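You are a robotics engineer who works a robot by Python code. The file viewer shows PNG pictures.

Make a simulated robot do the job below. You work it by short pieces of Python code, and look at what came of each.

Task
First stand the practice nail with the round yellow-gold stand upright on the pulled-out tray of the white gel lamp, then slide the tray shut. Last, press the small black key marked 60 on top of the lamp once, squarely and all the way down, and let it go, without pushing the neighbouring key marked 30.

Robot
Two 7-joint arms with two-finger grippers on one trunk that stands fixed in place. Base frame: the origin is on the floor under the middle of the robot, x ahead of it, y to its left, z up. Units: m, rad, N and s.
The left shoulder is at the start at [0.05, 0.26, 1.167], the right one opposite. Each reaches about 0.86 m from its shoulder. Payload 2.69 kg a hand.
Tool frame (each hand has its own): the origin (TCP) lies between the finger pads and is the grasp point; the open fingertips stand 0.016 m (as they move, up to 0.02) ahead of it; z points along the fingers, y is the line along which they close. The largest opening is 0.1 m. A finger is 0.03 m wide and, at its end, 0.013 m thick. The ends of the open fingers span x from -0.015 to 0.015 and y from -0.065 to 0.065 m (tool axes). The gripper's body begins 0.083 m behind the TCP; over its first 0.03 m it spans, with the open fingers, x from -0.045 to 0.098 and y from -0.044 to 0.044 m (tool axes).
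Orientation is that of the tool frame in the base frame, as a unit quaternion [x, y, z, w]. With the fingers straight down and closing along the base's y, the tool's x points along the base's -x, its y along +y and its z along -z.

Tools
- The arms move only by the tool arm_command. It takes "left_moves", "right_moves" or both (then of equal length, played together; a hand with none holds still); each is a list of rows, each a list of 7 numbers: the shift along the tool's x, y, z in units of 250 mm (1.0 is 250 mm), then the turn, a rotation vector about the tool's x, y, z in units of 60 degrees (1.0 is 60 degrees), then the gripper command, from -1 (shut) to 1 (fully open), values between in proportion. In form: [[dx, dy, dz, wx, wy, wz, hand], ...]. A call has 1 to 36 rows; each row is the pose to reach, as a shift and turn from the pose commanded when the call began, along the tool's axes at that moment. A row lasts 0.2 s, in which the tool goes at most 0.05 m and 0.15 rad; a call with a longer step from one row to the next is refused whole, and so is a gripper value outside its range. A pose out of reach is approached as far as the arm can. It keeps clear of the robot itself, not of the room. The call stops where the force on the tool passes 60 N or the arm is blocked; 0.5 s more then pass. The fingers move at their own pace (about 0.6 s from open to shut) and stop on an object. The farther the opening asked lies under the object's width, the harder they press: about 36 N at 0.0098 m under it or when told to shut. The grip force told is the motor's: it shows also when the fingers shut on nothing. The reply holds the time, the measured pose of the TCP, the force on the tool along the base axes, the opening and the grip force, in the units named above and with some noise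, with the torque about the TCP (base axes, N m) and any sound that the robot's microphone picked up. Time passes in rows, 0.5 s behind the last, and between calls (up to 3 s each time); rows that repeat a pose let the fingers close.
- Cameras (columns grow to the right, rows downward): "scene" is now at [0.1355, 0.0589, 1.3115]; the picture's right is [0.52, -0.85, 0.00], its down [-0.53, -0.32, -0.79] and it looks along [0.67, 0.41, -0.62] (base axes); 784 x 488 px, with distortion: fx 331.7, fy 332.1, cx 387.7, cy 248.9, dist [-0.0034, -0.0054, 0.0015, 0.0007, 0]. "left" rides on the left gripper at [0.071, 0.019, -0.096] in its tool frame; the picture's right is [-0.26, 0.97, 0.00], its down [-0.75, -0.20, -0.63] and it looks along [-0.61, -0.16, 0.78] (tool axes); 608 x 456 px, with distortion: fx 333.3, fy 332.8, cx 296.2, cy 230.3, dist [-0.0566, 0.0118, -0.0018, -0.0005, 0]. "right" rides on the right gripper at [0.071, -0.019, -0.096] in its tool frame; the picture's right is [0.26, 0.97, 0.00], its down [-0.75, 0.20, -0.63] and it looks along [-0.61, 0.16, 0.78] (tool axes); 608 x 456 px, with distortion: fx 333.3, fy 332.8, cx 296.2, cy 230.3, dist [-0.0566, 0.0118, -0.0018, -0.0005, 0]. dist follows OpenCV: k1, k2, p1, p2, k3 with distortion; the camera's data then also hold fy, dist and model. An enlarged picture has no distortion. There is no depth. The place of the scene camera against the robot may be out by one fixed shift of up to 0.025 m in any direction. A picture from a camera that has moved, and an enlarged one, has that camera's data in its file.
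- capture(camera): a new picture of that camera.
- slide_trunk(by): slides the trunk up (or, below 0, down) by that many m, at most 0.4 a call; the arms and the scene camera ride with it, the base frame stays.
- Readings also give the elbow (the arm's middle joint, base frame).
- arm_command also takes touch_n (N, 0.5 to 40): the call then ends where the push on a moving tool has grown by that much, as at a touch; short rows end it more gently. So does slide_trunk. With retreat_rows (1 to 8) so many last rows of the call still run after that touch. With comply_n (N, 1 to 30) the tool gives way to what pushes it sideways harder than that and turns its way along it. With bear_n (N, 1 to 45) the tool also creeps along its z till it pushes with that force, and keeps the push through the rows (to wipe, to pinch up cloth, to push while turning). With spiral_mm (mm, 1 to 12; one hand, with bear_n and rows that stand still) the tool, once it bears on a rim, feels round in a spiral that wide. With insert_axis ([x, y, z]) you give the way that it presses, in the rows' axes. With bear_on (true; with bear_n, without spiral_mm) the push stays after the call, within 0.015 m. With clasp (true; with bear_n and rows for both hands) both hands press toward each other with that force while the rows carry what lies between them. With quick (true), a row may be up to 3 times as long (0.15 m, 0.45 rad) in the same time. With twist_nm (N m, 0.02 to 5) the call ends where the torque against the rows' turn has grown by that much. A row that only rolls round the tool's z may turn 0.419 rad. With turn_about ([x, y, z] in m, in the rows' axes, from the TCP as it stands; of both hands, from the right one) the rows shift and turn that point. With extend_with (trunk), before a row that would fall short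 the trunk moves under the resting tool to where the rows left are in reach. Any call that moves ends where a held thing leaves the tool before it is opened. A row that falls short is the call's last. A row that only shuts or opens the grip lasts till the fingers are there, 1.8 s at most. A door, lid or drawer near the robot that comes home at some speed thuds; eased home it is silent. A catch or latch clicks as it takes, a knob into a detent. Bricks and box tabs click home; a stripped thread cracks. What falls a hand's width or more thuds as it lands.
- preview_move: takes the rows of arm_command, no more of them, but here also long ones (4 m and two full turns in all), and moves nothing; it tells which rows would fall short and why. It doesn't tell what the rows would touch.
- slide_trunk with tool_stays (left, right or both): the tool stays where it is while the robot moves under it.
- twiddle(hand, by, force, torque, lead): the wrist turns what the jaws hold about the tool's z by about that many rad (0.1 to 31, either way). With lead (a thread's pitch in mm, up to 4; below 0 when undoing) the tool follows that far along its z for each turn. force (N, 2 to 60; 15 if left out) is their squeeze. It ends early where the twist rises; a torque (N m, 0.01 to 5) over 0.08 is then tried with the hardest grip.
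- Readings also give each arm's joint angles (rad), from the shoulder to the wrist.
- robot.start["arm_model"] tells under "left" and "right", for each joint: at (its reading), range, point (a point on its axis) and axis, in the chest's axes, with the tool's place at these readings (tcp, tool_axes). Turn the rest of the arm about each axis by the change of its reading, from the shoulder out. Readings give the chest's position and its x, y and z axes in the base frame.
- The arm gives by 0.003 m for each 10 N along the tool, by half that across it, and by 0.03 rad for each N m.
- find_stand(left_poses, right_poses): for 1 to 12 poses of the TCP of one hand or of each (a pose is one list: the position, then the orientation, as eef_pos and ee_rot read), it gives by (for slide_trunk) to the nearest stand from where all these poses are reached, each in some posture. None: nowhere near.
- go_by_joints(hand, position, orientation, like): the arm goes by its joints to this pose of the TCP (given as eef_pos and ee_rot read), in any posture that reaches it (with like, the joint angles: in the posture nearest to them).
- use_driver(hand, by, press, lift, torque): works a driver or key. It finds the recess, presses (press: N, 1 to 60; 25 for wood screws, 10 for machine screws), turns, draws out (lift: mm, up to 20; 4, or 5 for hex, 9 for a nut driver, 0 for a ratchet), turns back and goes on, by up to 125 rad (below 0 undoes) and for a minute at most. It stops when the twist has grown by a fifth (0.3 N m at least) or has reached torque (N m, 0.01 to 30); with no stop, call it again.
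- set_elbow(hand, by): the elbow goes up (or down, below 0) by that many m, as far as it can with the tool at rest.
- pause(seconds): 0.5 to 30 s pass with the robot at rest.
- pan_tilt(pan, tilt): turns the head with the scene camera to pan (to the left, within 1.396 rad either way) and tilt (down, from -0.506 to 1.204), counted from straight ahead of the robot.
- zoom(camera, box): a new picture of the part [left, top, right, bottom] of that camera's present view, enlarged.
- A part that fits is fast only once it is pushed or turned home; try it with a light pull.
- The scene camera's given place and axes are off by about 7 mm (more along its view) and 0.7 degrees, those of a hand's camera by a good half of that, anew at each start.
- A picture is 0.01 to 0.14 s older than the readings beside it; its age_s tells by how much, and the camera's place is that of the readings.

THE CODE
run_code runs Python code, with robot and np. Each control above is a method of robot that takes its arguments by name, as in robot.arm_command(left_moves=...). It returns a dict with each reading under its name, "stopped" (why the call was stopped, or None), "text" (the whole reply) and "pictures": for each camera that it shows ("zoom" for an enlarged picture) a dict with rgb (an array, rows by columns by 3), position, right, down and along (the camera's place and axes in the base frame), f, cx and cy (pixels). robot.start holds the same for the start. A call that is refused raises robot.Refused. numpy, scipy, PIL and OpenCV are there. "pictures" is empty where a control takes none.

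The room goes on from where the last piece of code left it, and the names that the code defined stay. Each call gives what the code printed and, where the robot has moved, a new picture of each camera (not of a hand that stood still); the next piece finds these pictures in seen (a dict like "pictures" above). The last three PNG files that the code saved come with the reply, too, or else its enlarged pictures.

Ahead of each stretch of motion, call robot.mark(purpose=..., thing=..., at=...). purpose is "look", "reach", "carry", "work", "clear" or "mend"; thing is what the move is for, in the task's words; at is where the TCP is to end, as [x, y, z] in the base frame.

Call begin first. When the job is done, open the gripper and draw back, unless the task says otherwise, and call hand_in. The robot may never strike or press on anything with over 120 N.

Request:
begin()

```text
The code runs in /workdir/runs/start0.
t: 0.0
left_eef_pos: [0.312, 0.4142, 1.0695]
left_ee_rot: [-0.001, 1.0, 0.0, 0.0]
left_wrist_force: [-0.7, -0.2, -0.1]
left_moment: [-0.01, 0.0, -0.01]
left_finger_gap: 0.1
left_grasp_force: 0.0
left_joint angles: [0.401, 1.815, -0.143, 2.231, 1.915, -1.639, 0.606]
left_elbow: [0.0389, 0.5819, 1.2425]
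right_eef_pos: [0.4446, 0.0283, 1.0891]
right_ee_rot: [-0.001, 1.0, 0.0, 0.0]
right_wrist_force: [-0.6, -0.6, 0.0]
right_moment: [-0.01, -0.04, -0.05]
right_finger_gap: 0.1001
right_grasp_force: 0.1
right_joint angles: [1.932, 0.126, -1.632, 1.494, -1.211, 1.585, -1.782]
right_elbow: [0.3598, -0.2802, 1.2848]
trunk travel left (down, up): [-0.225, 0.098]
chest position: [0.0005, 0.001, 1.1678]
chest axes: [[1.0, 0.0, 0.0], [0.0, 1.0, 0.0], [0.0, 0.0, 1.0]]
head pan, tilt: [0.553, 0.667]
at 0 s; pictures: scene, right, left
```

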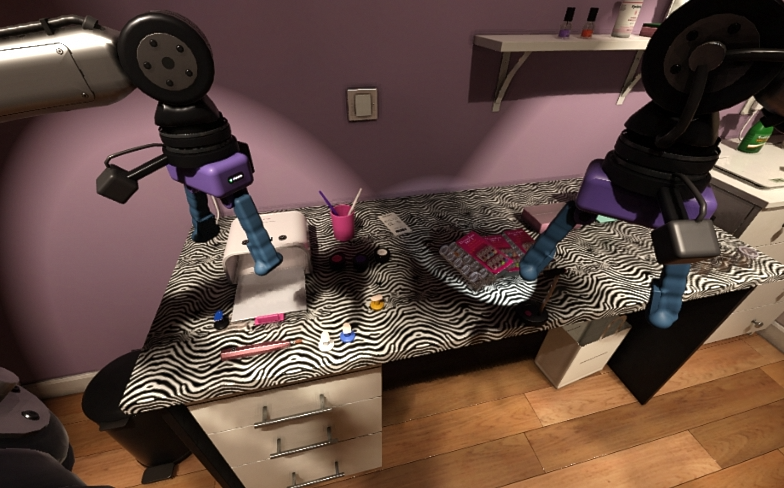

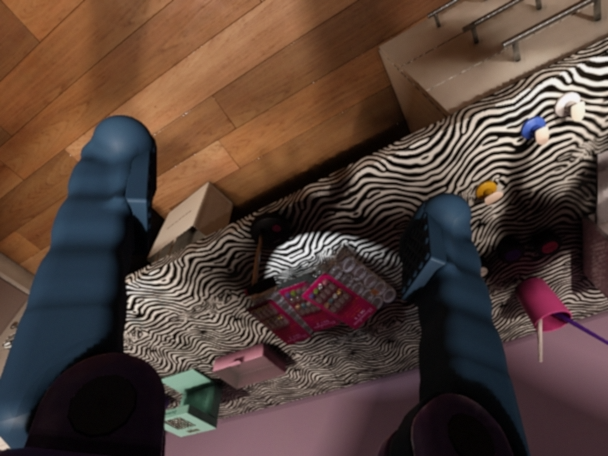

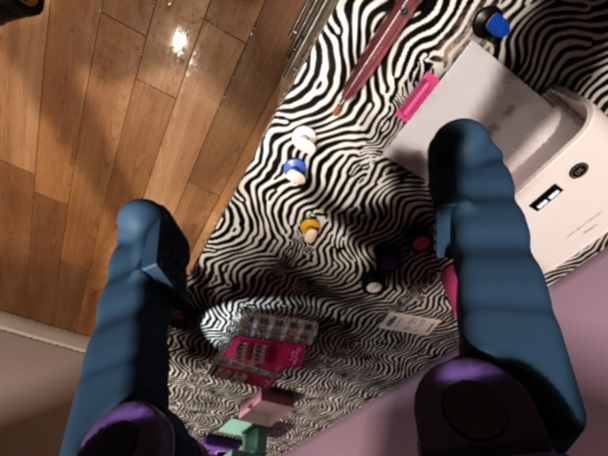

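```python
from PIL import Image
import cv2, json
print(robot.start.keys())
for k,v in robot.start['pictures'].items():
    print(k,{a:b for a,b in v.items() if a!='rgb'})
print(robot.start['arm_model'])
def save(p,name):
    Image.fromarray(np.asarray(p['rgb']).astype(np.uint8)).save(name)
Z={}
def zoom(cam,box,name):
    r=robot.zoom(camera=cam,box=box)
    p=r['pictures']['zoom']; Z[name]=p; save(p,name+'.png')
    print(name,p['rgb'].shape,{a:b for a,b in p.items() if a!='rgb'})
    return p
zoom('scene',[195,195,415,375],'s0')
zoom('scene',[305,280,405,360],'s1')
zoom('left',[368,10,608,290],'l0')
```

```text
dict_keys(['stopped', 'text', 't', 'left_eef_pos', 'left_ee_rot', 'left_wrist_force', 'left_moment', 'left_finger_gap', 'left_grasp_force', 'left_joint angles', 'left_elbow', 'right_eef_pos', 'right_ee_rot', 'right_wrist_force', 'right_moment', 'right_finger_gap', 'right_grasp_force', 'right_joint angles', 'right_elbow', 'trunk travel left (down, up)', 'chest position', 'chest axes', 'head pan, tilt', 'pictures', 'arm_model'])
scene {'position': array([0.1355, 0.0589, 1.3115]), 'right': array([ 0.5249, -0.8511,  0.    ]), 'down': array([-0.5264, -0.3247, -0.7858]), 'along': array([ 0.6688,  0.4125, -0.6185]), 'f': 331.7, 'cx': 387.7, 'cy': 248.9, 'fy': 332.1, 'dist': array([-0.0034, -0.0054,  0.0015,  0.0007,  0.    ]), 'model': 'radial', 'age_s': 0.051}
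right {'position': array([0.3735, 0.0095, 1.1858]), 'right': array([-2.565e-01,  9.665e-01, -8.000e-04]), 'down': array([0.7512, 0.1999, 0.6292]), 'along': array([ 0.6082,  0.1608, -0.7773]), 'f': 333.3, 'cx': 296.2, 'cy': 230.3, 'fy': 332.8, 'dist': array([-0.0566,  0.0118, -0.0018, -0.0005,  0.    ]), 'model': 'radial', 'age_s': 0.05}
left {'position': array([0.2389, 0.4347, 1.1649]), 'right': array([0.2562, 0.9666, 0.    ]), 'down': array([ 0.7496, -0.1986,  0.6314]), 'along': array([ 0.6103, -0.1618, -0.7755]), 'f': 333.3, 'cx': 296.2, 'cy': 230.3, 'fy': 332.8, 'dist': array([-0.0566,  0.0118, -0.0018, -0.0005,  0.    ]), 'model': 'radial', 'age_s': 0.043}
{'left': {'at': [0.40212, 1.81567, -0.14277, 2.23105, 1.91393, -1.63956, 0.60598], 'range': [[-1.15192, 2.96706], [-0.40143, 2.56563], [-2.56563, 2.56563], [0.03491, 2.51327], [-2.86234, 2.86234], [-2.00713, 2.00713], [-3.00197, 3.00197]], 'point': [[0.05, 0.1914, 0.0], [0.05, 0.26, 0.0], [0.0406, 0.356, 0.0221], [0.038, 0.5809, 0.0788], [0.1323, 0.5385, 0.0926], [0.3108, 0.4149, 0.1076], [0.3108, 0.4149, 0.0526]], 'axis': [[0.0, -1.0, 0.0], [0.9202, 0.0, 0.3914], [0.0948, -0.9702, -0.223], [0.2449, 0.2399, -0.9394], [-0.8203, 0.5678, -0.0689], [-0.5691, -0.8222, -0.0002], [-0.0003, -0.0001, 1.0]], 'slides': [False, False, False, False, False, False, False], 'tcp': [0.3109, 0.4149, -0.0974], 'tool_axes': [[-1.0, -0.0006, -0.0003], [-0.0006, 1.0, 0.0001], [0.0003, 0.0001, -1.0]]}, 'right': {'at': [1.93278, 0.12531, -1.63223, 1.49348, -1.21161, 1.58458, -1.78146], 'range': [[-1.15192, 2.96706], [-0.40143, 2.56563], [-2.56563, 2.56563], [0.03491, 2.51327], [-2.86234, 2.86234], [-2.00713, 2.00713], [-3.00197, 3.00197]], 'point': [[0.05, -0.1914, 0.0], [0.05, -0.26, 0.0], [0.1419, -0.2724, 0.0348], [0.359, -0.2814, 0.1157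], [0.3987, -0.1854, 0.1241], [0.4444, 0.0274, 0.1272], [0.4444, 0.0274, 0.0722]], 'axis': [[0.0, -1.0, 0.0], [0.3541, 0.0, -0.9352], [0.9279, -0.125, 0.3514], [-0.3463, 0.0609, 0.9361], [0.2098, 0.9777, 0.014], [-0.9778, 0.2098, 0.0001], [-0.0001, 0.0001, -1.0]], 'slides': [False, False, False, False, False, False, False], 'tcp': [0.4444, 0.0274, -0.0778], 'tool_axes': [[-1.0, 0.0006, 0.0001], [0.0006, 1.0, 0.0001], [-0.0001, 0.0001, -1.0]]}}
s0 (488, 784, 3) {'position': array([0.1355, 0.0589, 1.3115]), 'right': array([ 0.5249, -0.8511,  0.    ]), 'down': array([-0.5264, -0.3247, -0.7858]), 'along': array([ 0.6688,  0.4125, -0.6185]), 'f': 898.5, 'cx': 616.9, 'cy': 146.8, 'age_s': 0.051}
s1 (488, 784, 3) {'position': array([0.1355, 0.0589, 1.3115]), 'right': array([ 0.5249, -0.8511,  0.    ]), 'down': array([-0.5264, -0.3247, -0.7858]), 'along': array([ 0.6688,  0.4125, -0.6185]), 'f': 2028.8, 'cx': 592.2, 'cy': -189.7, 'age_s': 0.051}
l0 (454, 608, 3) {'position': array([0.2389, 0.4347, 1.1649]), 'right': array([0.2562, 0.9666, 0.    ]), 'down': array([ 0.7496, -0.1986,  0.6314]), 'along': array([ 0.6103, -0.1618, -0.7755]), 'f': 511.3, 'cx': 92.0, 'cy': 357.1, 'age_s': 0.043}
at 0 s; pictures: s0.png, s1.png, l0.png
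```

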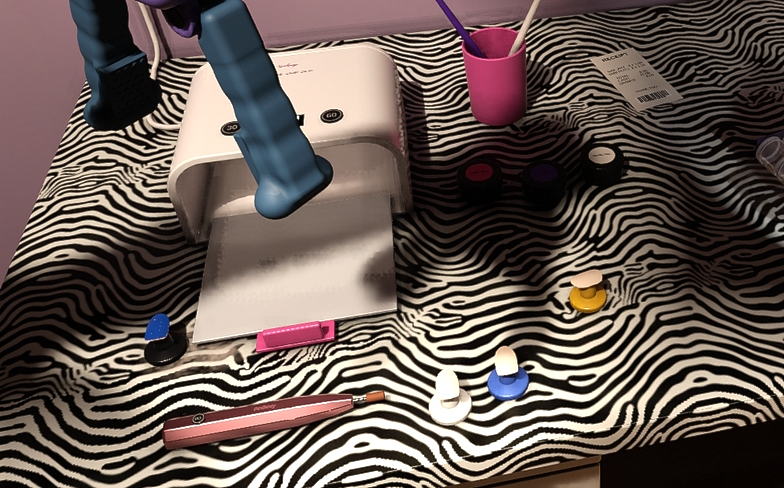

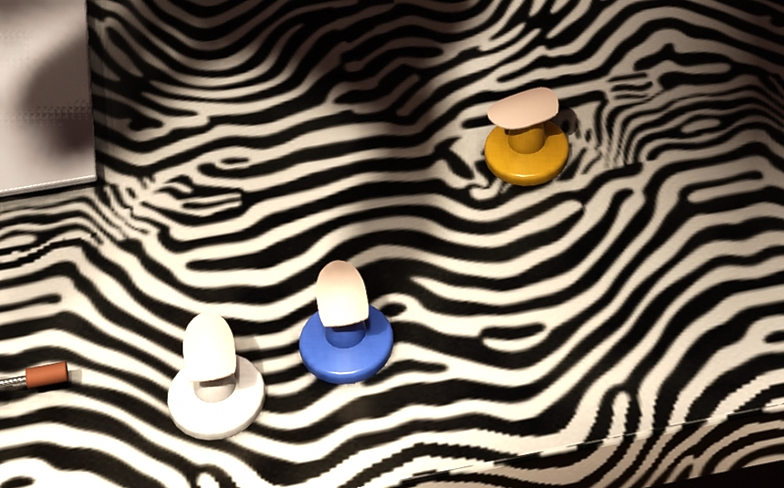

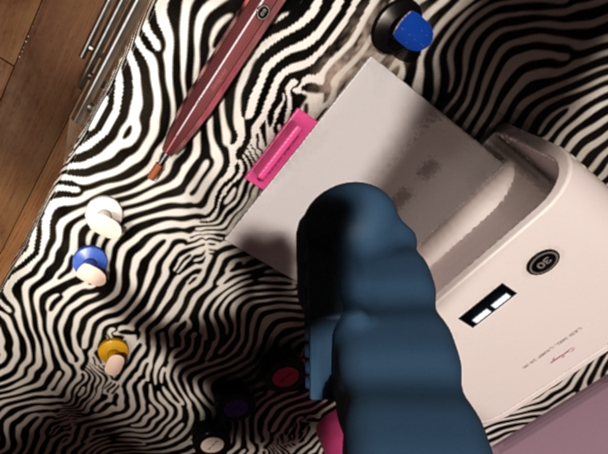

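```python
zoom('left',[270,195,350,255],'l1')
zoom('right',[448,160,528,220],'r1')
zoom('scene',[350,285,402,317],'s2')
```

```text
l1 (454, 608, 3) {'position': array([0.2389, 0.4347, 1.1649]), 'right': array([0.2562, 0.9666, 0.    ]), 'down': array([ 0.7496, -0.1986,  0.6314]), 'along': array([ 0.6103, -0.1618, -0.7755]), 'f': 2516.6, 'cx': 199.3, 'cy': 267.2, 'age_s': 0.043}
r1 (454, 608, 3) {'position': array([0.3735, 0.0095, 1.1858]), 'right': array([-2.565e-01,  9.665e-01, -8.000e-04]), 'down': array([0.7512, 0.1999, 0.6292]), 'along': array([ 0.6082,  0.1608, -0.7773]), 'f': 2387.6, 'cx': -1100.7, 'cy': 521.9, 'age_s': 0.05}
s2 (488, 784, 3) {'position': array([0.1355, 0.0589, 1.3115]), 'right': array([ 0.5249, -0.8511,  0.    ]), 'down': array([-0.5264, -0.3247, -0.7858]), 'along': array([ 0.6688,  0.4125, -0.6185]), 'f': 4991.7, 'cx': 568.0, 'cy': -538.6, 'age_s': 0.051}
at 0 s; pictures: l1.png, r1.png, s2.png
```

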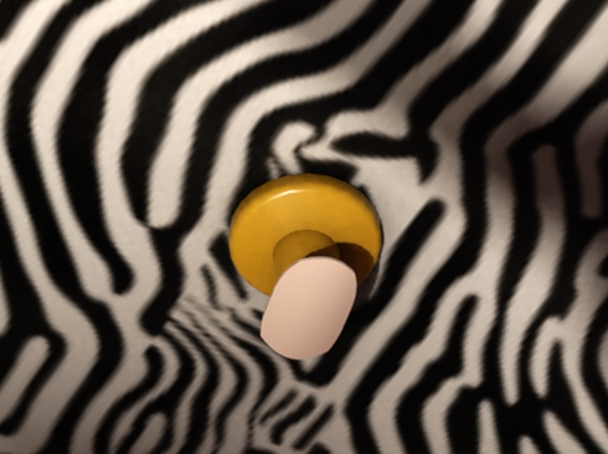

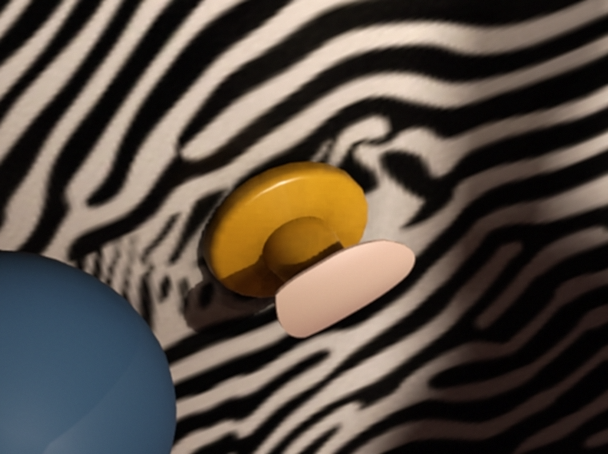

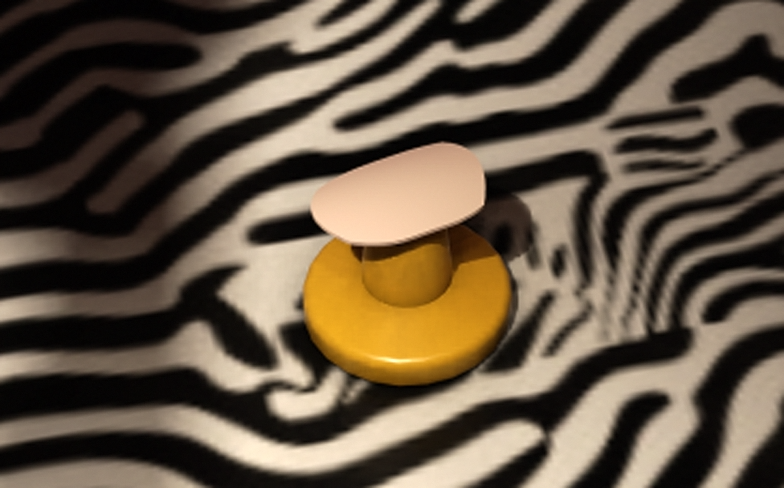

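```python
zoom('scene',[215,205,325,275],'s3')
zoom('scene',[215,270,325,340],'s4')
zoom('left',[370,30,520,170],'l2')
```

```text
s3 (488, 784, 3) {'position': array([0.1355, 0.0589, 1.3115]), 'right': array([ 0.5249, -0.8511,  0.    ]), 'down': array([-0.5264, -0.3247, -0.7858]), 'along': array([ 0.6688,  0.4125, -0.6185]), 'f': 2310.5, 'cx': 1213.4, 'cy': 306.8, 'age_s': 0.051}
s4 (488, 784, 3) {'position': array([0.1355, 0.0589, 1.3115]), 'right': array([ 0.5249, -0.8511,  0.    ]), 'down': array([-0.5264, -0.3247, -0.7858]), 'along': array([ 0.6688,  0.4125, -0.6185]), 'f': 2316.1, 'cx': 1215.1, 'cy': -146.8, 'age_s': 0.051}
l2 (454, 608, 3) {'position': array([0.2389, 0.4347, 1.1649]), 'right': array([0.2562, 0.9666, 0.    ]), 'down': array([ 0.7496, -0.1986,  0.6314]), 'along': array([ 0.6103, -0.1618, -0.7755]), 'f': 1025.9, 'cx': -168.9, 'cy': 640.9, 'age_s': 0.043}
at 0 s; pictures: s3.png, s4.png, l2.png
```

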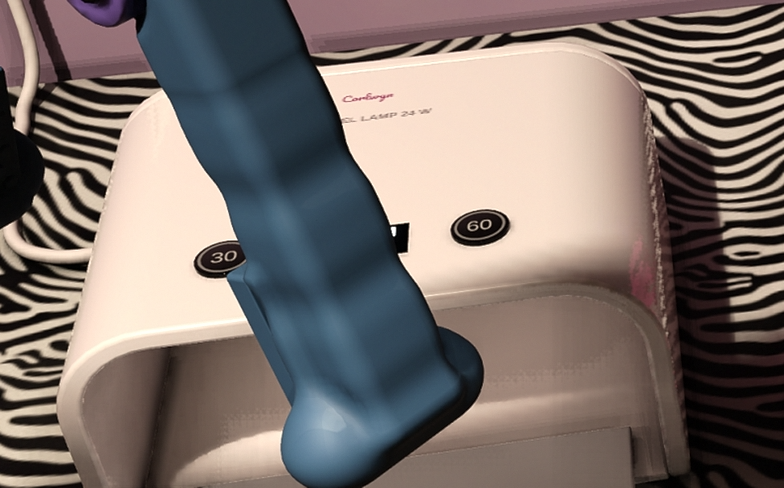

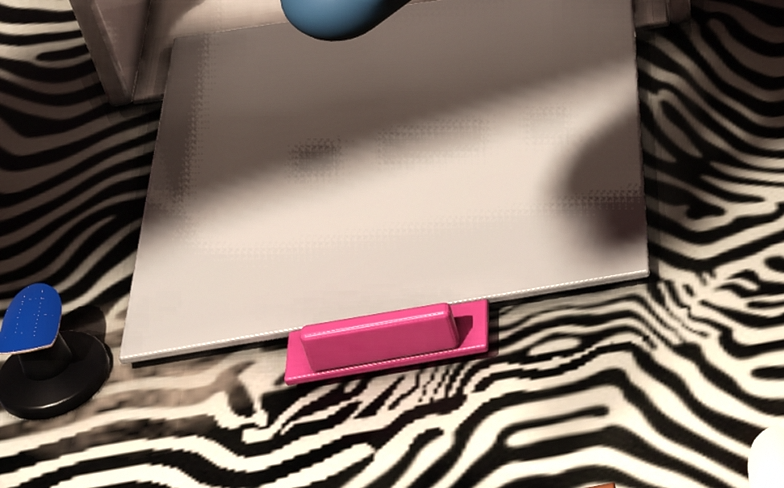

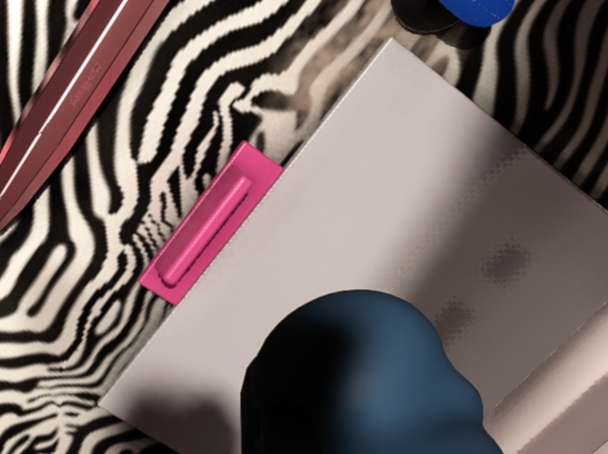

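```python
def ray(p,u,v):
    if isinstance(p,str): p=Z[p]
    fy=p.get('fy',p['f'])
    if 'dist' in p and p['dist'] is not None:
        K=np.array([[p['f'],0,p['cx']],[0,fy,p['cy']],[0,0,1.]])
        x,y=cv2.undistortPoints(np.array([[[u,v]]],float),K,np.array(p['dist'],float)).ravel()
    else:
        x=(u-p['cx'])/p['f']; y=(v-p['cy'])/fy
    d=np.array(p['along'])+x*np.array(p['right'])+y*np.array(p['down'])
    return np.array(p['position'],float),d/np.linalg.norm(d)
def tri(*obs):
    A=np.zeros((3,3));b=np.zeros(3);R=[]
    for o in obs:
        c,d=ray(*o);M=np.eye(3)-np.outer(d,d);A+=M;b+=M@c;R.append((c,M))
    X=np.linalg.solve(A,b)
    return X.round(4),[round(float(np.linalg.norm(M@(X-c))),4) for c,M in R]
def onz(p,u,v,z):
    c,d=ray(p,u,v);return (c+d*(z-c[2])/d[2]).round(4)
def proj(p,X):
    if isinstance(p,str): p=Z[p]
    q=np.array(X,float)-np.array(p['position']);x=q@p['right']/(q@p['along']);y=q@p['down']/(q@p['along'])
    if 'dist' in p and p['dist'] is not None:
        k1,k2,p1,p2,k3=p['dist'];r2=x*x+y*y;s=1+k1*r2+k2*r2*r2+k3*r2**3
        x,y=x*s+2*p1*x*y+p2*(r2+2*x*x), y*s+p1*(r2+2*y*y)+2*p2*x*y
    return np.array([p['cx']+p['f']*x,p['cy']+p.get('fy',p['f'])*y])
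print('base LR',tri(('l1',305,238),('r1',286,231)))
print('base LS',tri(('l1',305,238),('s2',408,300)))
print('base RS',tri(('r1',286,231),('s2',408,300)))
print('base all',tri(('l1',305,238),('r1',286,231),('s2',408,300)))
print('nail',tri(('l1',308,308),('r1',345,288),('s2',398,195)))
print('nail',tri(('l1',308,308),('r1',345,288)))
print('tray FL',tri(('s4',121,359),('l2',391,38)))
print('tray FR',tri(('s4',648,271),('l2',99,404)))
print('tab FL',tri(('s4',286,381),('l2',245,142)))
print('tab FR',tri(('s4',488,347),('l2',139,281)))
print('ridge L',tri(('s4',303,332),('l2',246,180)))
print('ridge R',tri(('s4',449,308),('l2',166,281)))
print('30',tri(('s3',223,258),('l0',543,263)))
zoom('left',[488,100,608,240],'l3')
zoom('right',[508,70,608,300],'r2')
zoom('left',[385,65,455,130],'l4')
```

```text
base LR (array([0.5649, 0.3706, 0.7453]), [0.0018, 0.0018])
base LS (array([0.5876, 0.3664, 0.7144]), [0.003, 0.003])
base RS (array([0.547 , 0.3413, 0.7715]), [0.006, 0.006])
base all (array([0.568 , 0.3657, 0.7392]), [0.0056, 0.0077, 0.0116])
nail (array([0.5663, 0.3657, 0.7642]), [0.0058, 0.0077, 0.0117])
nail (array([0.5633, 0.3708, 0.7701]), [0.0019, 0.0019])
tray FL (array([0.3653, 0.626 , 0.7092]), [0.0033, 0.0033])
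tray FR (array([0.4862, 0.5017, 0.7129]), [0.0, 0.0])
tab FL (array([0.3876, 0.5706, 0.7112]), [0.0023, 0.0023])
tab FR (array([0.4332, 0.5247, 0.7115]), [0.0013, 0.0013])
ridge L (array([0.396 , 0.5652, 0.7303]), [0.0022, 0.0022])
ridge R (array([0.428 , 0.5318, 0.7313]), [0.0015, 0.0015])
30 (array([0.5319, 0.7407, 0.7889]), [0.0011, 0.0011])
l3 (454, 608, 3) {'position': array([0.2389, 0.4347, 1.1649]), 'right': array([0.2562, 0.9666, 0.    ]), 'down': array([ 0.7496, -0.1986,  0.6314]), 'along': array([ 0.6103, -0.1618, -0.7755]), 'f': 1028.4, 'cx': -429.8, 'cy': 421.0, 'age_s': 0.043}
r2 (454, 608, 3) {'position': array([0.3735, 0.0095, 1.1858]), 'right': array([-2.565e-01,  9.665e-01, -8.000e-04]), 'down': array([0.7512, 0.1999, 0.6292]), 'along': array([ 0.6082,  0.1608, -0.7773]), 'f': 625.2, 'cx': -23.0, 'cy': 315.7, 'age_s': 0.05}
l4 (454, 608, 3) {'position': array([0.2389, 0.4347, 1.1649]), 'right': array([0.2562, 0.9666, 0.    ]), 'down': array([ 0.7496, -0.1986,  0.6314]), 'along': array([ 0.6103, -0.1618, -0.7755]), 'f': 2222.4, 'cx': -537.3, 'cy': 1128.8, 'age_s': 0.043}
at 0 s; pictures: l3.png, r2.png, l4.png
```

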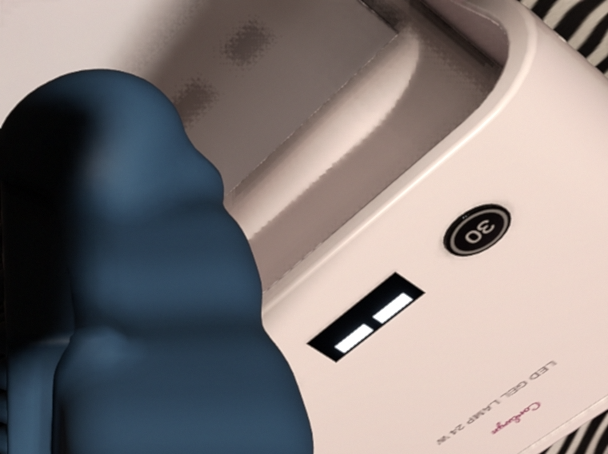

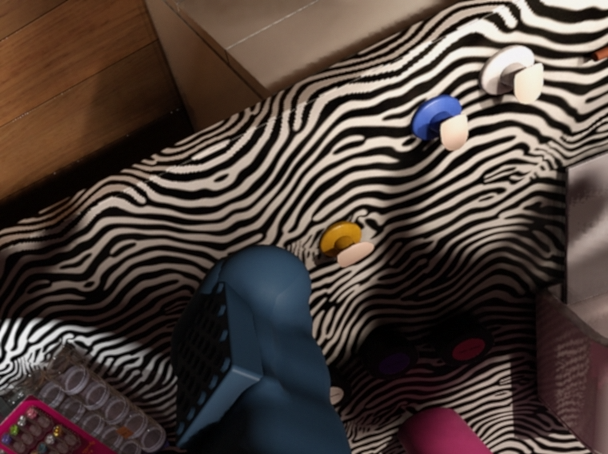

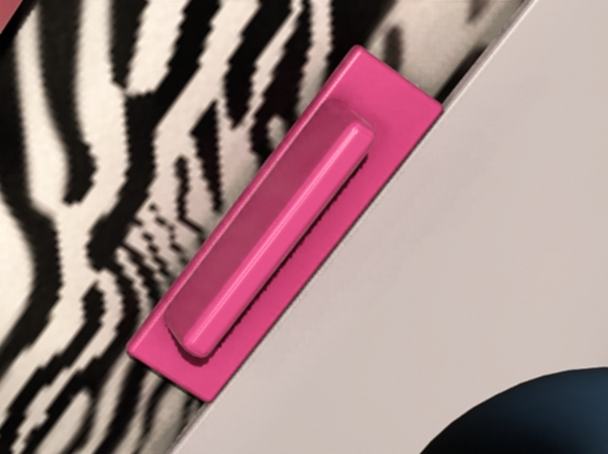

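```python
zoom('left',[270,115,340,195],'l5')
zoom('right',[505,80,605,155],'r3')
zoom('scene',[305,315,370,360],'s5')
```

```text
l5 (454, 608, 3) {'position': array([0.2389, 0.4347, 1.1649]), 'right': array([0.2562, 0.9666, 0.    ]), 'down': array([ 0.7496, -0.1986,  0.6314]), 'along': array([ 0.6103, -0.1618, -0.7755]), 'f': 1876.3, 'cx': 253.8, 'cy': 653.6, 'age_s': 0.043}
r3 (454, 608, 3) {'position': array([0.3735, 0.0095, 1.1858]), 'right': array([-2.565e-01,  9.665e-01, -8.000e-04]), 'down': array([0.7512, 0.1999, 0.6292]), 'along': array([ 0.6082,  0.1608, -0.7773]), 'f': 1823.0, 'cx': -1170.1, 'cy': 868.5, 'age_s': 0.05}
s5 (488, 784, 3) {'position': array([0.1355, 0.0589, 1.3115]), 'right': array([ 0.5249, -0.8511,  0.    ]), 'down': array([-0.5264, -0.3247, -0.7858]), 'along': array([ 0.6688,  0.4125, -0.6185]), 'f': 3613.1, 'cx': 938.9, 'cy': -719.2, 'age_s': 0.051}
at 0 s; pictures: l5.png, r3.png, s5.png
```

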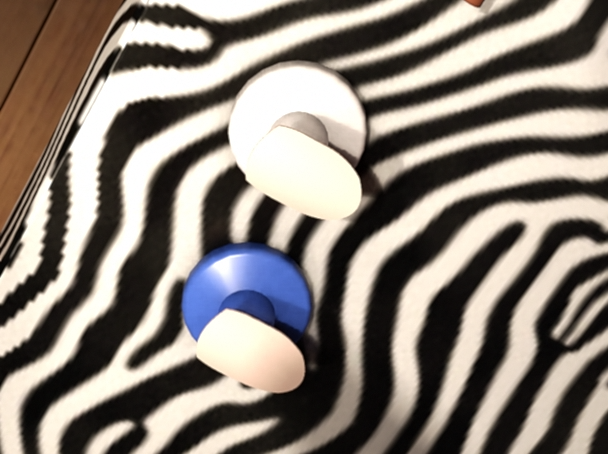

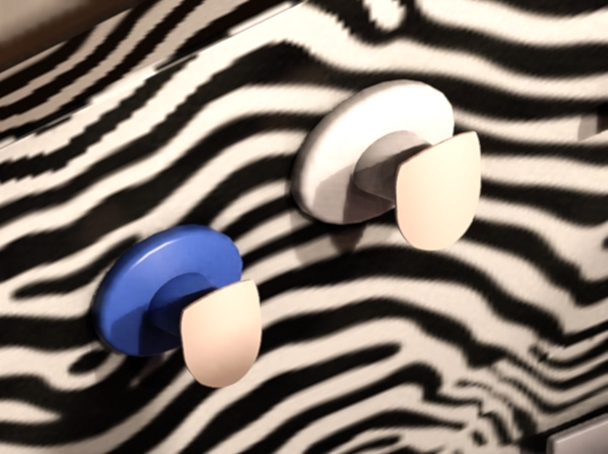

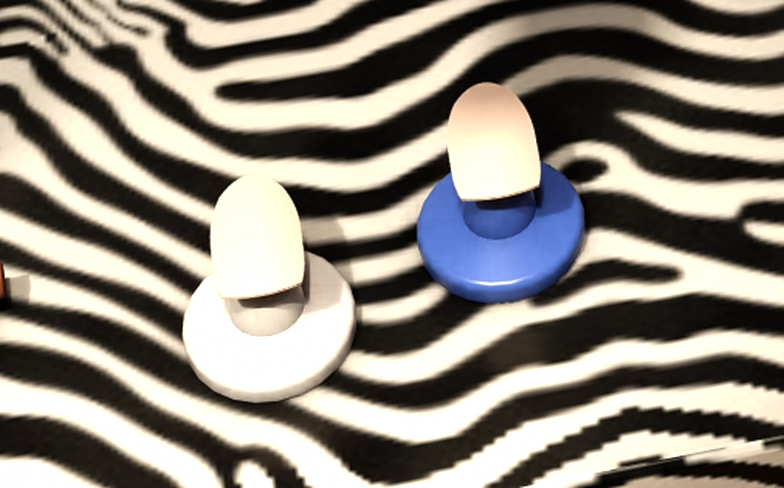

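```python
from scipy.optimize import least_squares
from scipy.spatial.transform import Rotation as Rot
camof=lambda n:{'s':'scene','l':'left','r':'right'}[n[0]]
def corr(p,c):
    # c: shift(3), rotvec(3) in the camera's own axes
    if isinstance(p,str): p=Z[p]
    M=np.array([p['right'],p['down'],p['along']],float).T
    U,_,Vt=np.linalg.svd(M);M=U@Vt
    q=dict(p);q['position']=np.array(p['position'])+M@c[:3]
    M2=M@Rot.from_rotvec(c[3:]).as_matrix()
    q['right'],q['down'],q['along']=M2.T
    return q
pts={
'yb':[('l1',305,238),('r1',286,230),('s2',408,300)],
'bb':[('l5',248,299),('r3',168,290),('s5',501,229)],
'wb':[('l5',298,124),('r3',373,152),('s5',269,323)],
'bn1':[('l5',226,309),('r3',255,280),('s5',459,200)],
'bn2':[('l5',196,354),('r3',184,308),('s5',540,186)],
'wn1':[('l5',278,126),('r3',476,132),('s5',222,297)],
'wn2':[('l5',245,176),('r3',400,165),('s5',304,283)],
'tFL':[('s4',121,359),('l2',391,38)],
'tFR':[('s4',648,271),('l2',99,404),('r3',552,433)],
'pFL':[('s4',286,381),('l4',357,45)],
'pFR':[('s4',488,347),('l4',128,351)],
'pBR':[('s4',487,299),('l4',208,402)],
'pBL':[('s4',289,332),('l4',443,106)],
'k30':[('s3',223,258),('l3',477,230)],
'red':[('s0',479,172),('l0',285,377),('r2',468,348)],
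'pur':[('s0',544,173),('l0',236,408),('r2',394,364)],
'wht':[('s0',602,156),('l0',212,443)],
'tip':[('s0',385,396),('l0',151,178)],
}
names=list(pts)
def unpack(x):
    return {'scene':x[:6],'left':x[6:12],'right':x[12:18]},x[18:].reshape(-1,3)
def res(x):
    C,P=unpack(x);r=[]
    for n,X in zip(names,P):
        for (im,u,v) in pts[n]:
            r+=list((proj(corr(im,C[camof(im)]),X)-[u,v])/Z[im]['f']/0.0015)
    r+=list(C['scene'][:3]/0.014)+list(C['scene'][3:]/0.008)
    for h in('left','right'): r+=list(C[h][:3]/0.003)+list(C[h][3:]/0.005)
    D=dict(zip(names,P))
    for a,b in[('yb','bb'),('bb','wb'),('tFL','tFR'),('red','pur'),('pur','wht'),('pFL','pFR'),('pBL','pBR'),('pFL','pBL')]:
        r.append((D[a][2]-D[b][2])/0.0007)
    return np.array(r)
x0=np.r_[np.zeros(18),np.concatenate([tri(*pts[n])[0] for n in names])]
sol=least_squares(res,x0,loss='soft_l1')
C,P=unpack(sol.x);print({k:v.round(4) for k,v in C.items()},sol.cost)
D=dict(zip(names,P))
for n in names: print(n,D[n].round(4),[ (proj(corr(im,C[camof(im)]),D[n])-[u,v]).round(1).tolist() for im,u,v in pts[n]])
print('60',onz(corr('s3',C['scene']),480,227,D['k30'][2]))
```

```text
{'scene': array([-0.018 , -0.0099, -0.0025,  0.0018,  0.001 , -0.011 ]), 'left': array([-0.0005, -0.0007,  0.0006,  0.001 , -0.0008, -0.0005]), 'right': array([-0.0002,  0.0006, -0.0002, -0.001 ,  0.0011,  0.003 ])} 5.762692473806511
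yb [0.5643 0.3706 0.7463] [[-0.4, -1.1], [0.2, -0.1], [1.7, -4.1]]
bb [0.4565 0.3746 0.7463] [[-0.1, 0.7], [-0.2, -0.3], [-2.0, 0.2]]
wb [0.4157 0.3978 0.7464] [[0.9, 1.8], [-0.2, -1.0], [-1.4, 2.4]]
bn1 [0.4448 0.3725 0.7705] [[0.0, -0.8], [-0.0, -0.4], [1.8, -3.1]]
bn2 [0.4551 0.3621 0.7697] [[-0.4, -0.5], [-0.1, 0.7], [-0.7, 0.1]]
wn1 [0.4042 0.3954 0.7706] [[-0.2, -0.5], [-0.1, 0.1], [0.0, -1.5]]
wn2 [0.4144 0.3853 0.7698] [[0.2, 1.0], [-0.2, -0.6], [-1.7, 0.5]]
tFL [0.3497 0.6079 0.7507] [[0.6, 0.8], [0.2, 0.0]]
tFR [0.4637 0.495  0.7507] [[0.4, 1.8], [-0.5, -0.8], [0.7, 4.8]]
pFL [0.3703 0.5571 0.7522] [[-0.7, 0.8], [0.1, 0.5]]
pFR [0.4135 0.5153 0.7522] [[-0.6, -0.8], [-0.4, -0.0]]
pBR [0.4271 0.5293 0.7523] [[0.4, 0.1], [0.2, -0.1]]
pBL [0.3842 0.5714 0.7523] [[0.3, 0.5], [0.2, 0.1]]
k30 [0.4884 0.6951 0.8431] [[-0.0, 0.1], [0.0, 0.0]]
red [0.6276 0.5375 0.7658] [[0.9, 0.1], [0.0, -0.3], [0.1, 0.3]]
pur [0.6608 0.4848 0.7657] [[0.5, -0.5], [0.2, 0.1], [-0.1, -0.6]]
wht [0.7118 0.4526 0.7656] [[-0.8, 0.0], [-0.2, 0.3]]
tip [0.3939 0.442  0.7524] [[0.0, -0.0], [-0.0, -0.0]]
60 [0.5486 0.6348 0.8431]
at 0 s; pictures: none, as the robot has not moved
```

```python
cz=lambda n:corr(n,C[camof(n)])
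O=(D['tFL']+D['tFR'])/2
e1=D['tFR']-D['tFL'];e1[2]=0;e1/=np.linalg.norm(e1)
e2=np.array([-e1[1],e1[0],0])
print(O,e1,e2,np.degrees(np.arctan2(e2[1],e2[0])))
def L(X): X=np.array(X);return np.array([(X-O)@e1,(X-O)@e2,X[2]]).round(4)
def tri2(*o): return tri(*[(cz(a),u,v) for a,u,v in o])
zt=0.7507
for n in ['tFL','tFR','pFL','pFR','pBL','pBR','k30','yb','bb','wb','red','tip']: print(n,L(D[n]))
print('60',L(onz(cz('s3'),480,227,D['k30'][2])))
print('trayBL',L(onz(cz('s4'),174,39,zt)),'trayBR',L(onz(cz('s3'),632,427,zt)))
print('lamp FL foot',L(onz(cz('s4'),112,104,0.742)),L(onz(cz('s4'),130,101,0.742)),'FR',L(onz(cz('s4'),688,22,0.742)))
X,e=tri2(('s4',303,333),('l4',358,118));print('ridgeL',L(X),e)
X,e=tri2(('s4',449,309),('l4',188,347));print('ridgeR',L(X),e)
print('ridge foot',L(onz(cz('s4'),312,372,0.7523)),L(onz(cz('s4'),456,348,0.7523)),L(onz(cz('l4'),204,360,0.7523)),L(onz(cz('l4'),166,325,0.7523)))
# nail
print('diam',np.linalg.norm(onz(cz('s2'),304,298,0.7463)-onz(cz('s2'),512,298,0.7463)))
print('stem',np.linalg.norm(onz(cz('s2'),362,275,0.751)-onz(cz('s2'),452,275,0.751)))
for nm,o in {'c1':[('l1',261,330),('r1',276,294),('s2',485,203)],'tip':[('l1',335,259),('r1',414,254),('s2',311,208)],'mid':[('l1',308,308),('r1',345,288),('s2',398,195)]}.items(): print(nm,tri2(*o))
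zoom('scene',[265,225,325,285],'s6')
zoom('left',[500,70,608,170],'l6')
zoom('right',[560,140,608,290],'r4')
```

```text
[0.40668974 0.55142538 0.7506869 ] [ 0.71067984 -0.70351558  0.        ] [0.70351558 0.71067984 0.        ] 45.29025559432077
tFL [-0.0802  0.      0.7507]
tFR [0.0802 0.     0.7507]
pFL [-0.0298 -0.0215  0.7522]
pFR [ 0.0302 -0.0209  0.7522]
pBL [-0.0301 -0.0016  0.7523]
pBR [ 0.0301 -0.0014  0.7523]
k30 [-0.043   0.1596  0.8431]
yb [ 0.2392 -0.0177  0.7463]
bb [ 0.1599 -0.0906  0.7463]
wb [ 0.1145 -0.1028  0.7464]
red [0.1668 0.1455 0.7658]
tip [ 0.0679 -0.0868  0.7524]
60 [0.0422 0.1591 0.8431]
trayBL [-0.081   0.1502  0.7507] trayBR [0.0806 0.1504 0.7507]
lamp FL foot [-0.1018  0.1298  0.742 ] [-0.0958  0.1301  0.742 ] FR [0.0987 0.1288 0.742 ]
ridgeL [-0.0212 -0.021   0.771 ] [0.001, 0.001]
ridgeR [ 0.0217 -0.0195  0.7698] [0.0004, 0.0004]
ridge foot [-0.0221 -0.0195  0.7523] [ 0.0208 -0.0196  0.7523] [ 0.0245 -0.0075  0.7523] [ 0.023  -0.0179  0.7523]
diam 0.031875068627377136
stem 0.013759360450253472
c1 (array([0.5687, 0.3597, 0.7687]), [0.0003, 0.0001, 0.0002])
tip (array([0.5517, 0.3792, 0.7716]), [0.0002, 0.0003, 0.0005])
mid (array([0.5627, 0.3708, 0.7708]), [0.0005, 0.0002, 0.0008])
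s6 (488, 784, 3) {'position': array([0.1355, 0.0589, 1.3115]), 'right': array([ 0.5249, -0.8511,  0.    ]), 'down': array([-0.5264, -0.3247, -0.7858]), 'along': array([ 0.6688,  0.4125, -0.6185]), 'f': 2698.2, 'cx': 1146.7, 'cy': 195.1, 'age_s': 0.051}
l6 (454, 608, 3) {'position': array([0.2389, 0.4347, 1.1649]), 'right': array([0.2562, 0.9666, 0.    ]), 'down': array([ 0.7496, -0.1986,  0.6314]), 'along': array([ 0.6103, -0.1618, -0.7755]), 'f': 1417.8, 'cx': -822.7, 'cy': 716.0, 'age_s': 0.043}
r4 (454, 608, 3) {'position': array([0.3735, 0.0095, 1.1858]), 'right': array([-2.565e-01,  9.665e-01, -8.000e-04]), 'down': array([0.7512, 0.1999, 0.6292]), 'along': array([ 0.6082,  0.1608, -0.7773]), 'f': 961.4, 'cx': -362.2, 'cy': 271.5, 'age_s': 0.05}
at 0 s; pictures: s6.png, l6.png, r4.png
```

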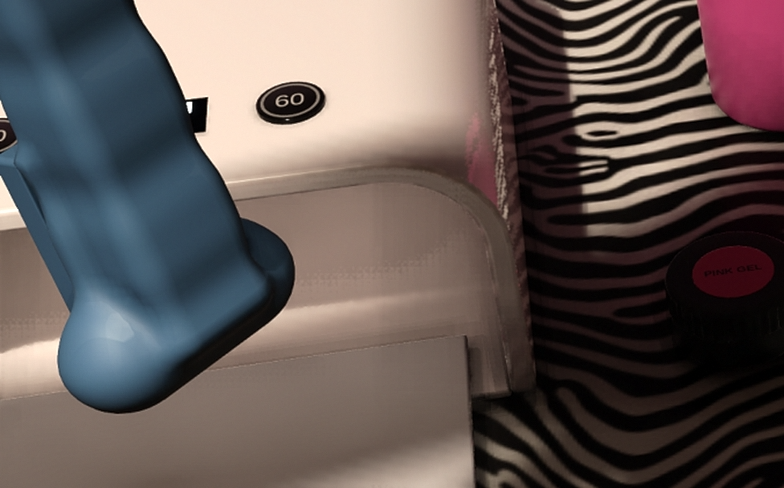

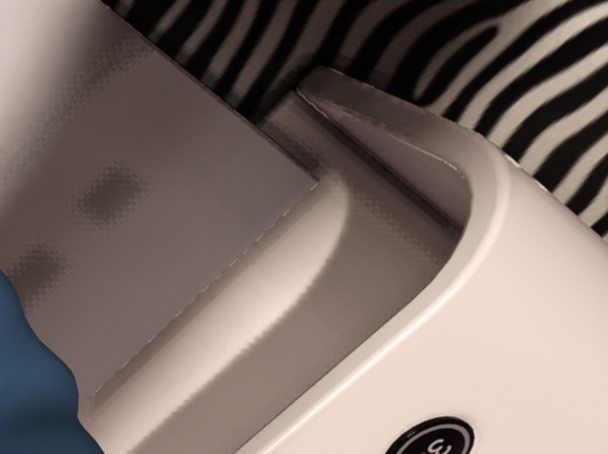

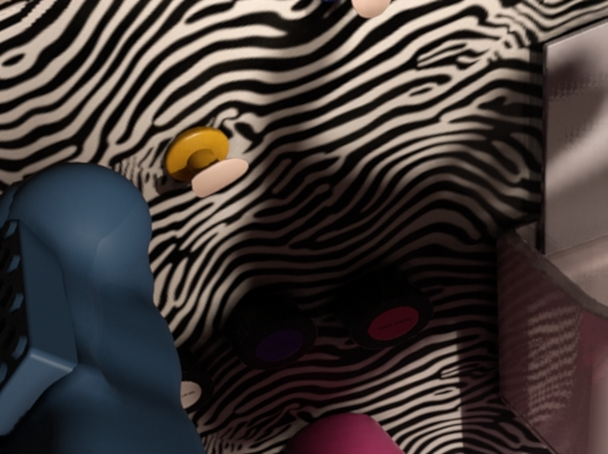

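```python
def ortho(p,c,z,half,res=0.0001,ax=None):
    n=int(2*half/res)
    a=(np.arange(n)-n/2)*res
    A,B=np.meshgrid(a,a)
    if ax is None: ax=(np.array([0,-1,0.]),np.array([1,0,0.]))
    X=np.array([c[0],c[1],z])+A[...,None]*ax[0]-B[...,None]*ax[1]
    q=X-np.array(p['position']);d=q@p['along'];x=q@p['right']/d;y=q@p['down']/d
    if 'dist' in p and p['dist'] is not None:
        k1,k2,p1,p2,k3=p['dist'];r2=x*x+y*y;s=1+k1*r2+k2*r2*r2+k3*r2**3
        x,y=x*s+2*p1*x*y+p2*(r2+2*x*x), y*s+p1*(r2+2*y*y)+2*p2*x*y
    return cv2.remap(np.asarray(p['rgb']).astype(np.uint8),(p['cx']+p['f']*x).astype(np.float32),(p['cy']+p.get('fy',p['f'])*y).astype(np.float32),cv2.INTER_LINEAR)
ims=[ortho(cz(n),D['yb'],0.7705,0.02) for n in('l1','r1','s2')]
for im in ims:
    cv2.drawMarker(im,(200,200),(0,255,0),cv2.MARKER_CROSS,20,1)
    h=im.astype(int);m=((h[...,0]>140)&(h[...,0]-h[...,1]>22)&(h[...,2]>90)&(h[...,0]-h[...,2]>35)).astype(np.uint8)
    m=cv2.morphologyEx(m,cv2.MORPH_OPEN,np.ones((9,9),np.uint8))
    n,lab,st,ce=cv2.connectedComponentsWithStats(m);k=1+np.argmax(st[1:,4])
    yy,xx=np.nonzero(lab==k);w,v=np.linalg.eigh(np.cov(xx,yy));print(ce[k],4*np.sqrt(w),np.degrees(np.arctan2(-v[0,1],-v[1,1])))
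Image.fromarray(np.hstack(ims)).save('o.png')

def Rdown(yaw,tilt=0):
    # yaw: direction (deg) in which the hand camera looks (= tool -x); tilt: fingers lean that way
    R0=Rot.from_matrix(np.array([[-1,0,0],[0,1,0],[0,0,-1.]]).T)
    return Rot.from_euler('z',yaw,degrees=True)*Rot.from_euler('y',-tilt,degrees=True)*R0
W=lambda a,b,z:np.array([*(O+a*e1+b*e2)[:2],z])
pose=lambda p,R:[*map(float,p),*map(float,R.as_quat())]
YL=45.29
print(robot.find_stand(left_poses=[pose([0.564,0.371,0.77],Rdown(-40)),pose(W(0,0.065,0.778),Rdown(YL)),pose(W(0,-0.05,0.775),Rdown(YL,20)),pose(W(0,0.1,0.775),Rdown(YL,20)),pose(W(0.042,0.159,0.86),Rdown(YL)),pose(W(0.042,0.159,0.9),Rdown(YL))])['text'])
```

```text
[199.12135836 206.24256432] [176.07002865 286.5452513 ] 149.12209160903043
[206.073097   215.60611057] [179.27653154 288.17282895] 146.7937611329383
[202.10308886 220.73498681] [178.02827442 285.19519115] 147.3638250328624
by: None
at 0 s; pictures: scene, o.png
```

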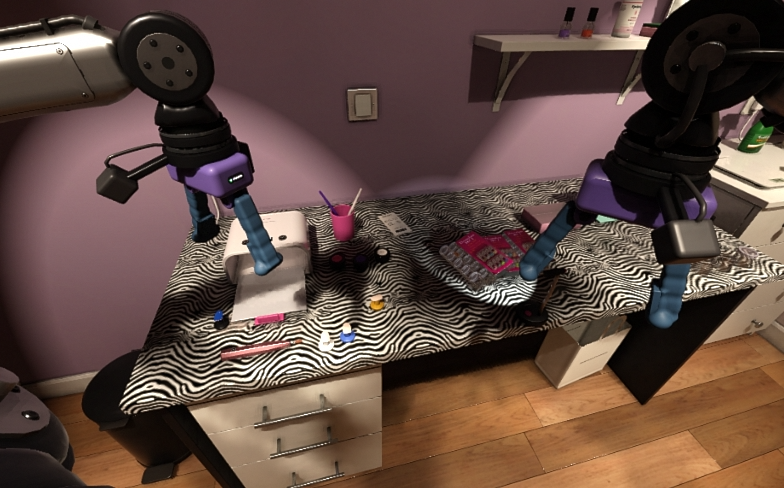

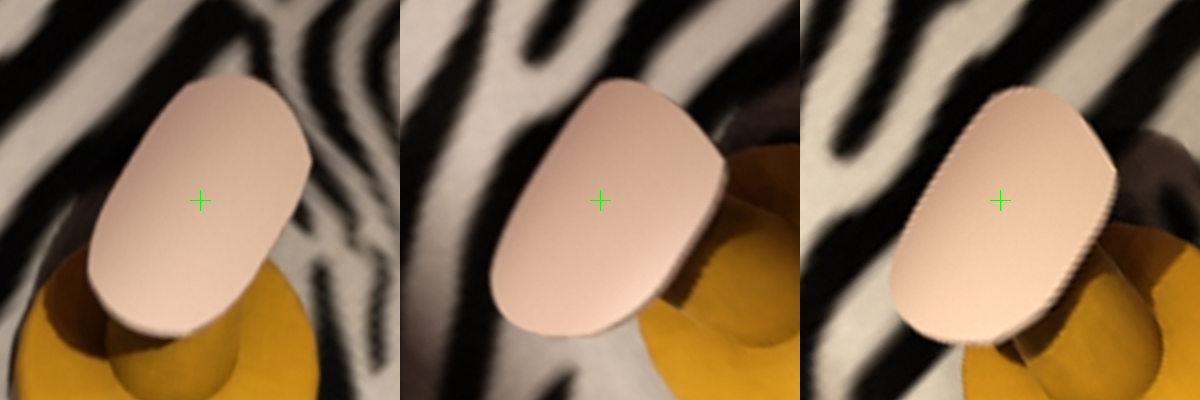

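```python
tests={'grasp':pose([0.564,0.371,0.77],Rdown(-32)),'place':pose(W(0,0.065,0.778),Rdown(YL)),'push0':pose(W(0,-0.05,0.775),Rdown(YL,20)),'push1':pose(W(0,0.1,0.775),Rdown(YL,20)),'key':pose(W(0.042,0.159,0.86),Rdown(YL)),'keyup':pose(W(0.042,0.159,0.9),Rdown(YL)),'key5':pose(W(0.042,0.159,0.86),Rdown(YL,5)),'key10':pose(W(0.042,0.159,0.86),Rdown(YL,10))}
for k,v in tests.items(): print(k,np.round(v[:3],3),robot.find_stand(left_poses=[v])['text'])
cmdP=np.array(robot.start['left_eef_pos'],float);cmdR=Rot.from_quat(robot.start['left_ee_rot'])
def row(p,R,g,P0=None,R0=None):
    P0=cmdP if P0 is None else P0;R0=cmdR if R0 is None else R0
    return [*map(float,R0.inv().apply(np.array(p)-P0)/0.25),*map(float,(R0.inv()*R).as_rotvec()/np.radians(60)),float(g)]
seq=[([0.564,0.371,0.86],Rdown(-32)),([0.564,0.371,0.77],Rdown(-32)),([0.564,0.371,0.83],Rdown(-32)),(W(0,0.065,0.83),Rdown(YL)),(W(0,0.065,0.778),Rdown(YL)),(W(0,-0.05,0.775),Rdown(YL,20)),(W(0,0.1,0.775),Rdown(YL,20)),(W(0.02,0.08,0.9),Rdown(YL,10)),(W(0.042,0.159,0.89),Rdown(YL)),(W(0.042,0.159,0.86),Rdown(YL))]
print(robot.preview_move(left_moves=[row(p,R,0) for p,R in seq])['text'])
```

```text
grasp [0.564 0.371 0.77 ] by: -0.2
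place [0.452 0.598 0.778] by: -0.2
push0 [0.372 0.516 0.775] by: 0.0
push1 [0.477 0.622 0.775] by: -0.1
key [0.548 0.635 0.86 ] by: None
keyup [0.548 0.635 0.9  ] by: None
key5 [0.548 0.635 0.86 ] by: -0.1
key10 [0.548 0.635 0.86 ] by: -0.1
every row is in reach
at 0 s; pictures: scene
```

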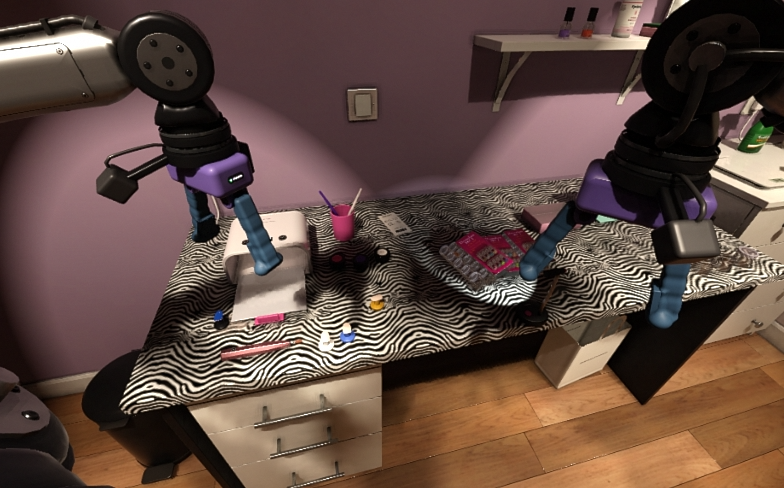

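```python
for ex in (0.01,0.02,0.03):
    s2_=seq[:-2]+[(W(0.042,0.159+ex,0.89),Rdown(YL)),(W(0.042,0.159+ex,0.855),Rdown(YL))]
    print(ex,robot.preview_move(left_moves=[row(p,R,0) for p,R in s2_])['text'])
zoom('scene',[170,150,300,290],'s7')
zoom('scene',[500,190,720,340],'s8')
```

```text
0.01 every row is in reach
0.02 every row is in reach
0.03 left hand would fall short: row 9, 10 (row 9: the arm is stretched; short by 0.005 m and 0.0 rad; no clear posture reaches the last pose from here; it does with the tool turned by [0.367, -0.367, 0.0] rad about the base axes; with extend_with the robot looks for a place from which the rows are in reach)
s7 (488, 784, 3) {'position': array([0.1355, 0.0589, 1.3115]), 'right': array([ 0.5249, -0.8511,  0.    ]), 'down': array([-0.5264, -0.3247, -0.7858]), 'along': array([ 0.6688,  0.4125, -0.6185]), 'f': 1152.4, 'cx': 924.6, 'cy': 345.9, 'age_s': 0.051}
s8 (488, 784, 3) {'position': array([0.1355, 0.0589, 1.3115]), 'right': array([ 0.5249, -0.8511,  0.    ]), 'down': array([-0.5264, -0.3247, -0.7858]), 'along': array([ 0.6688,  0.4125, -0.6185]), 'f': 1072.3, 'cx': -330.9, 'cy': 193.4, 'age_s': 0.051}
at 0 s; pictures: scene, s7.png, s8.png
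```

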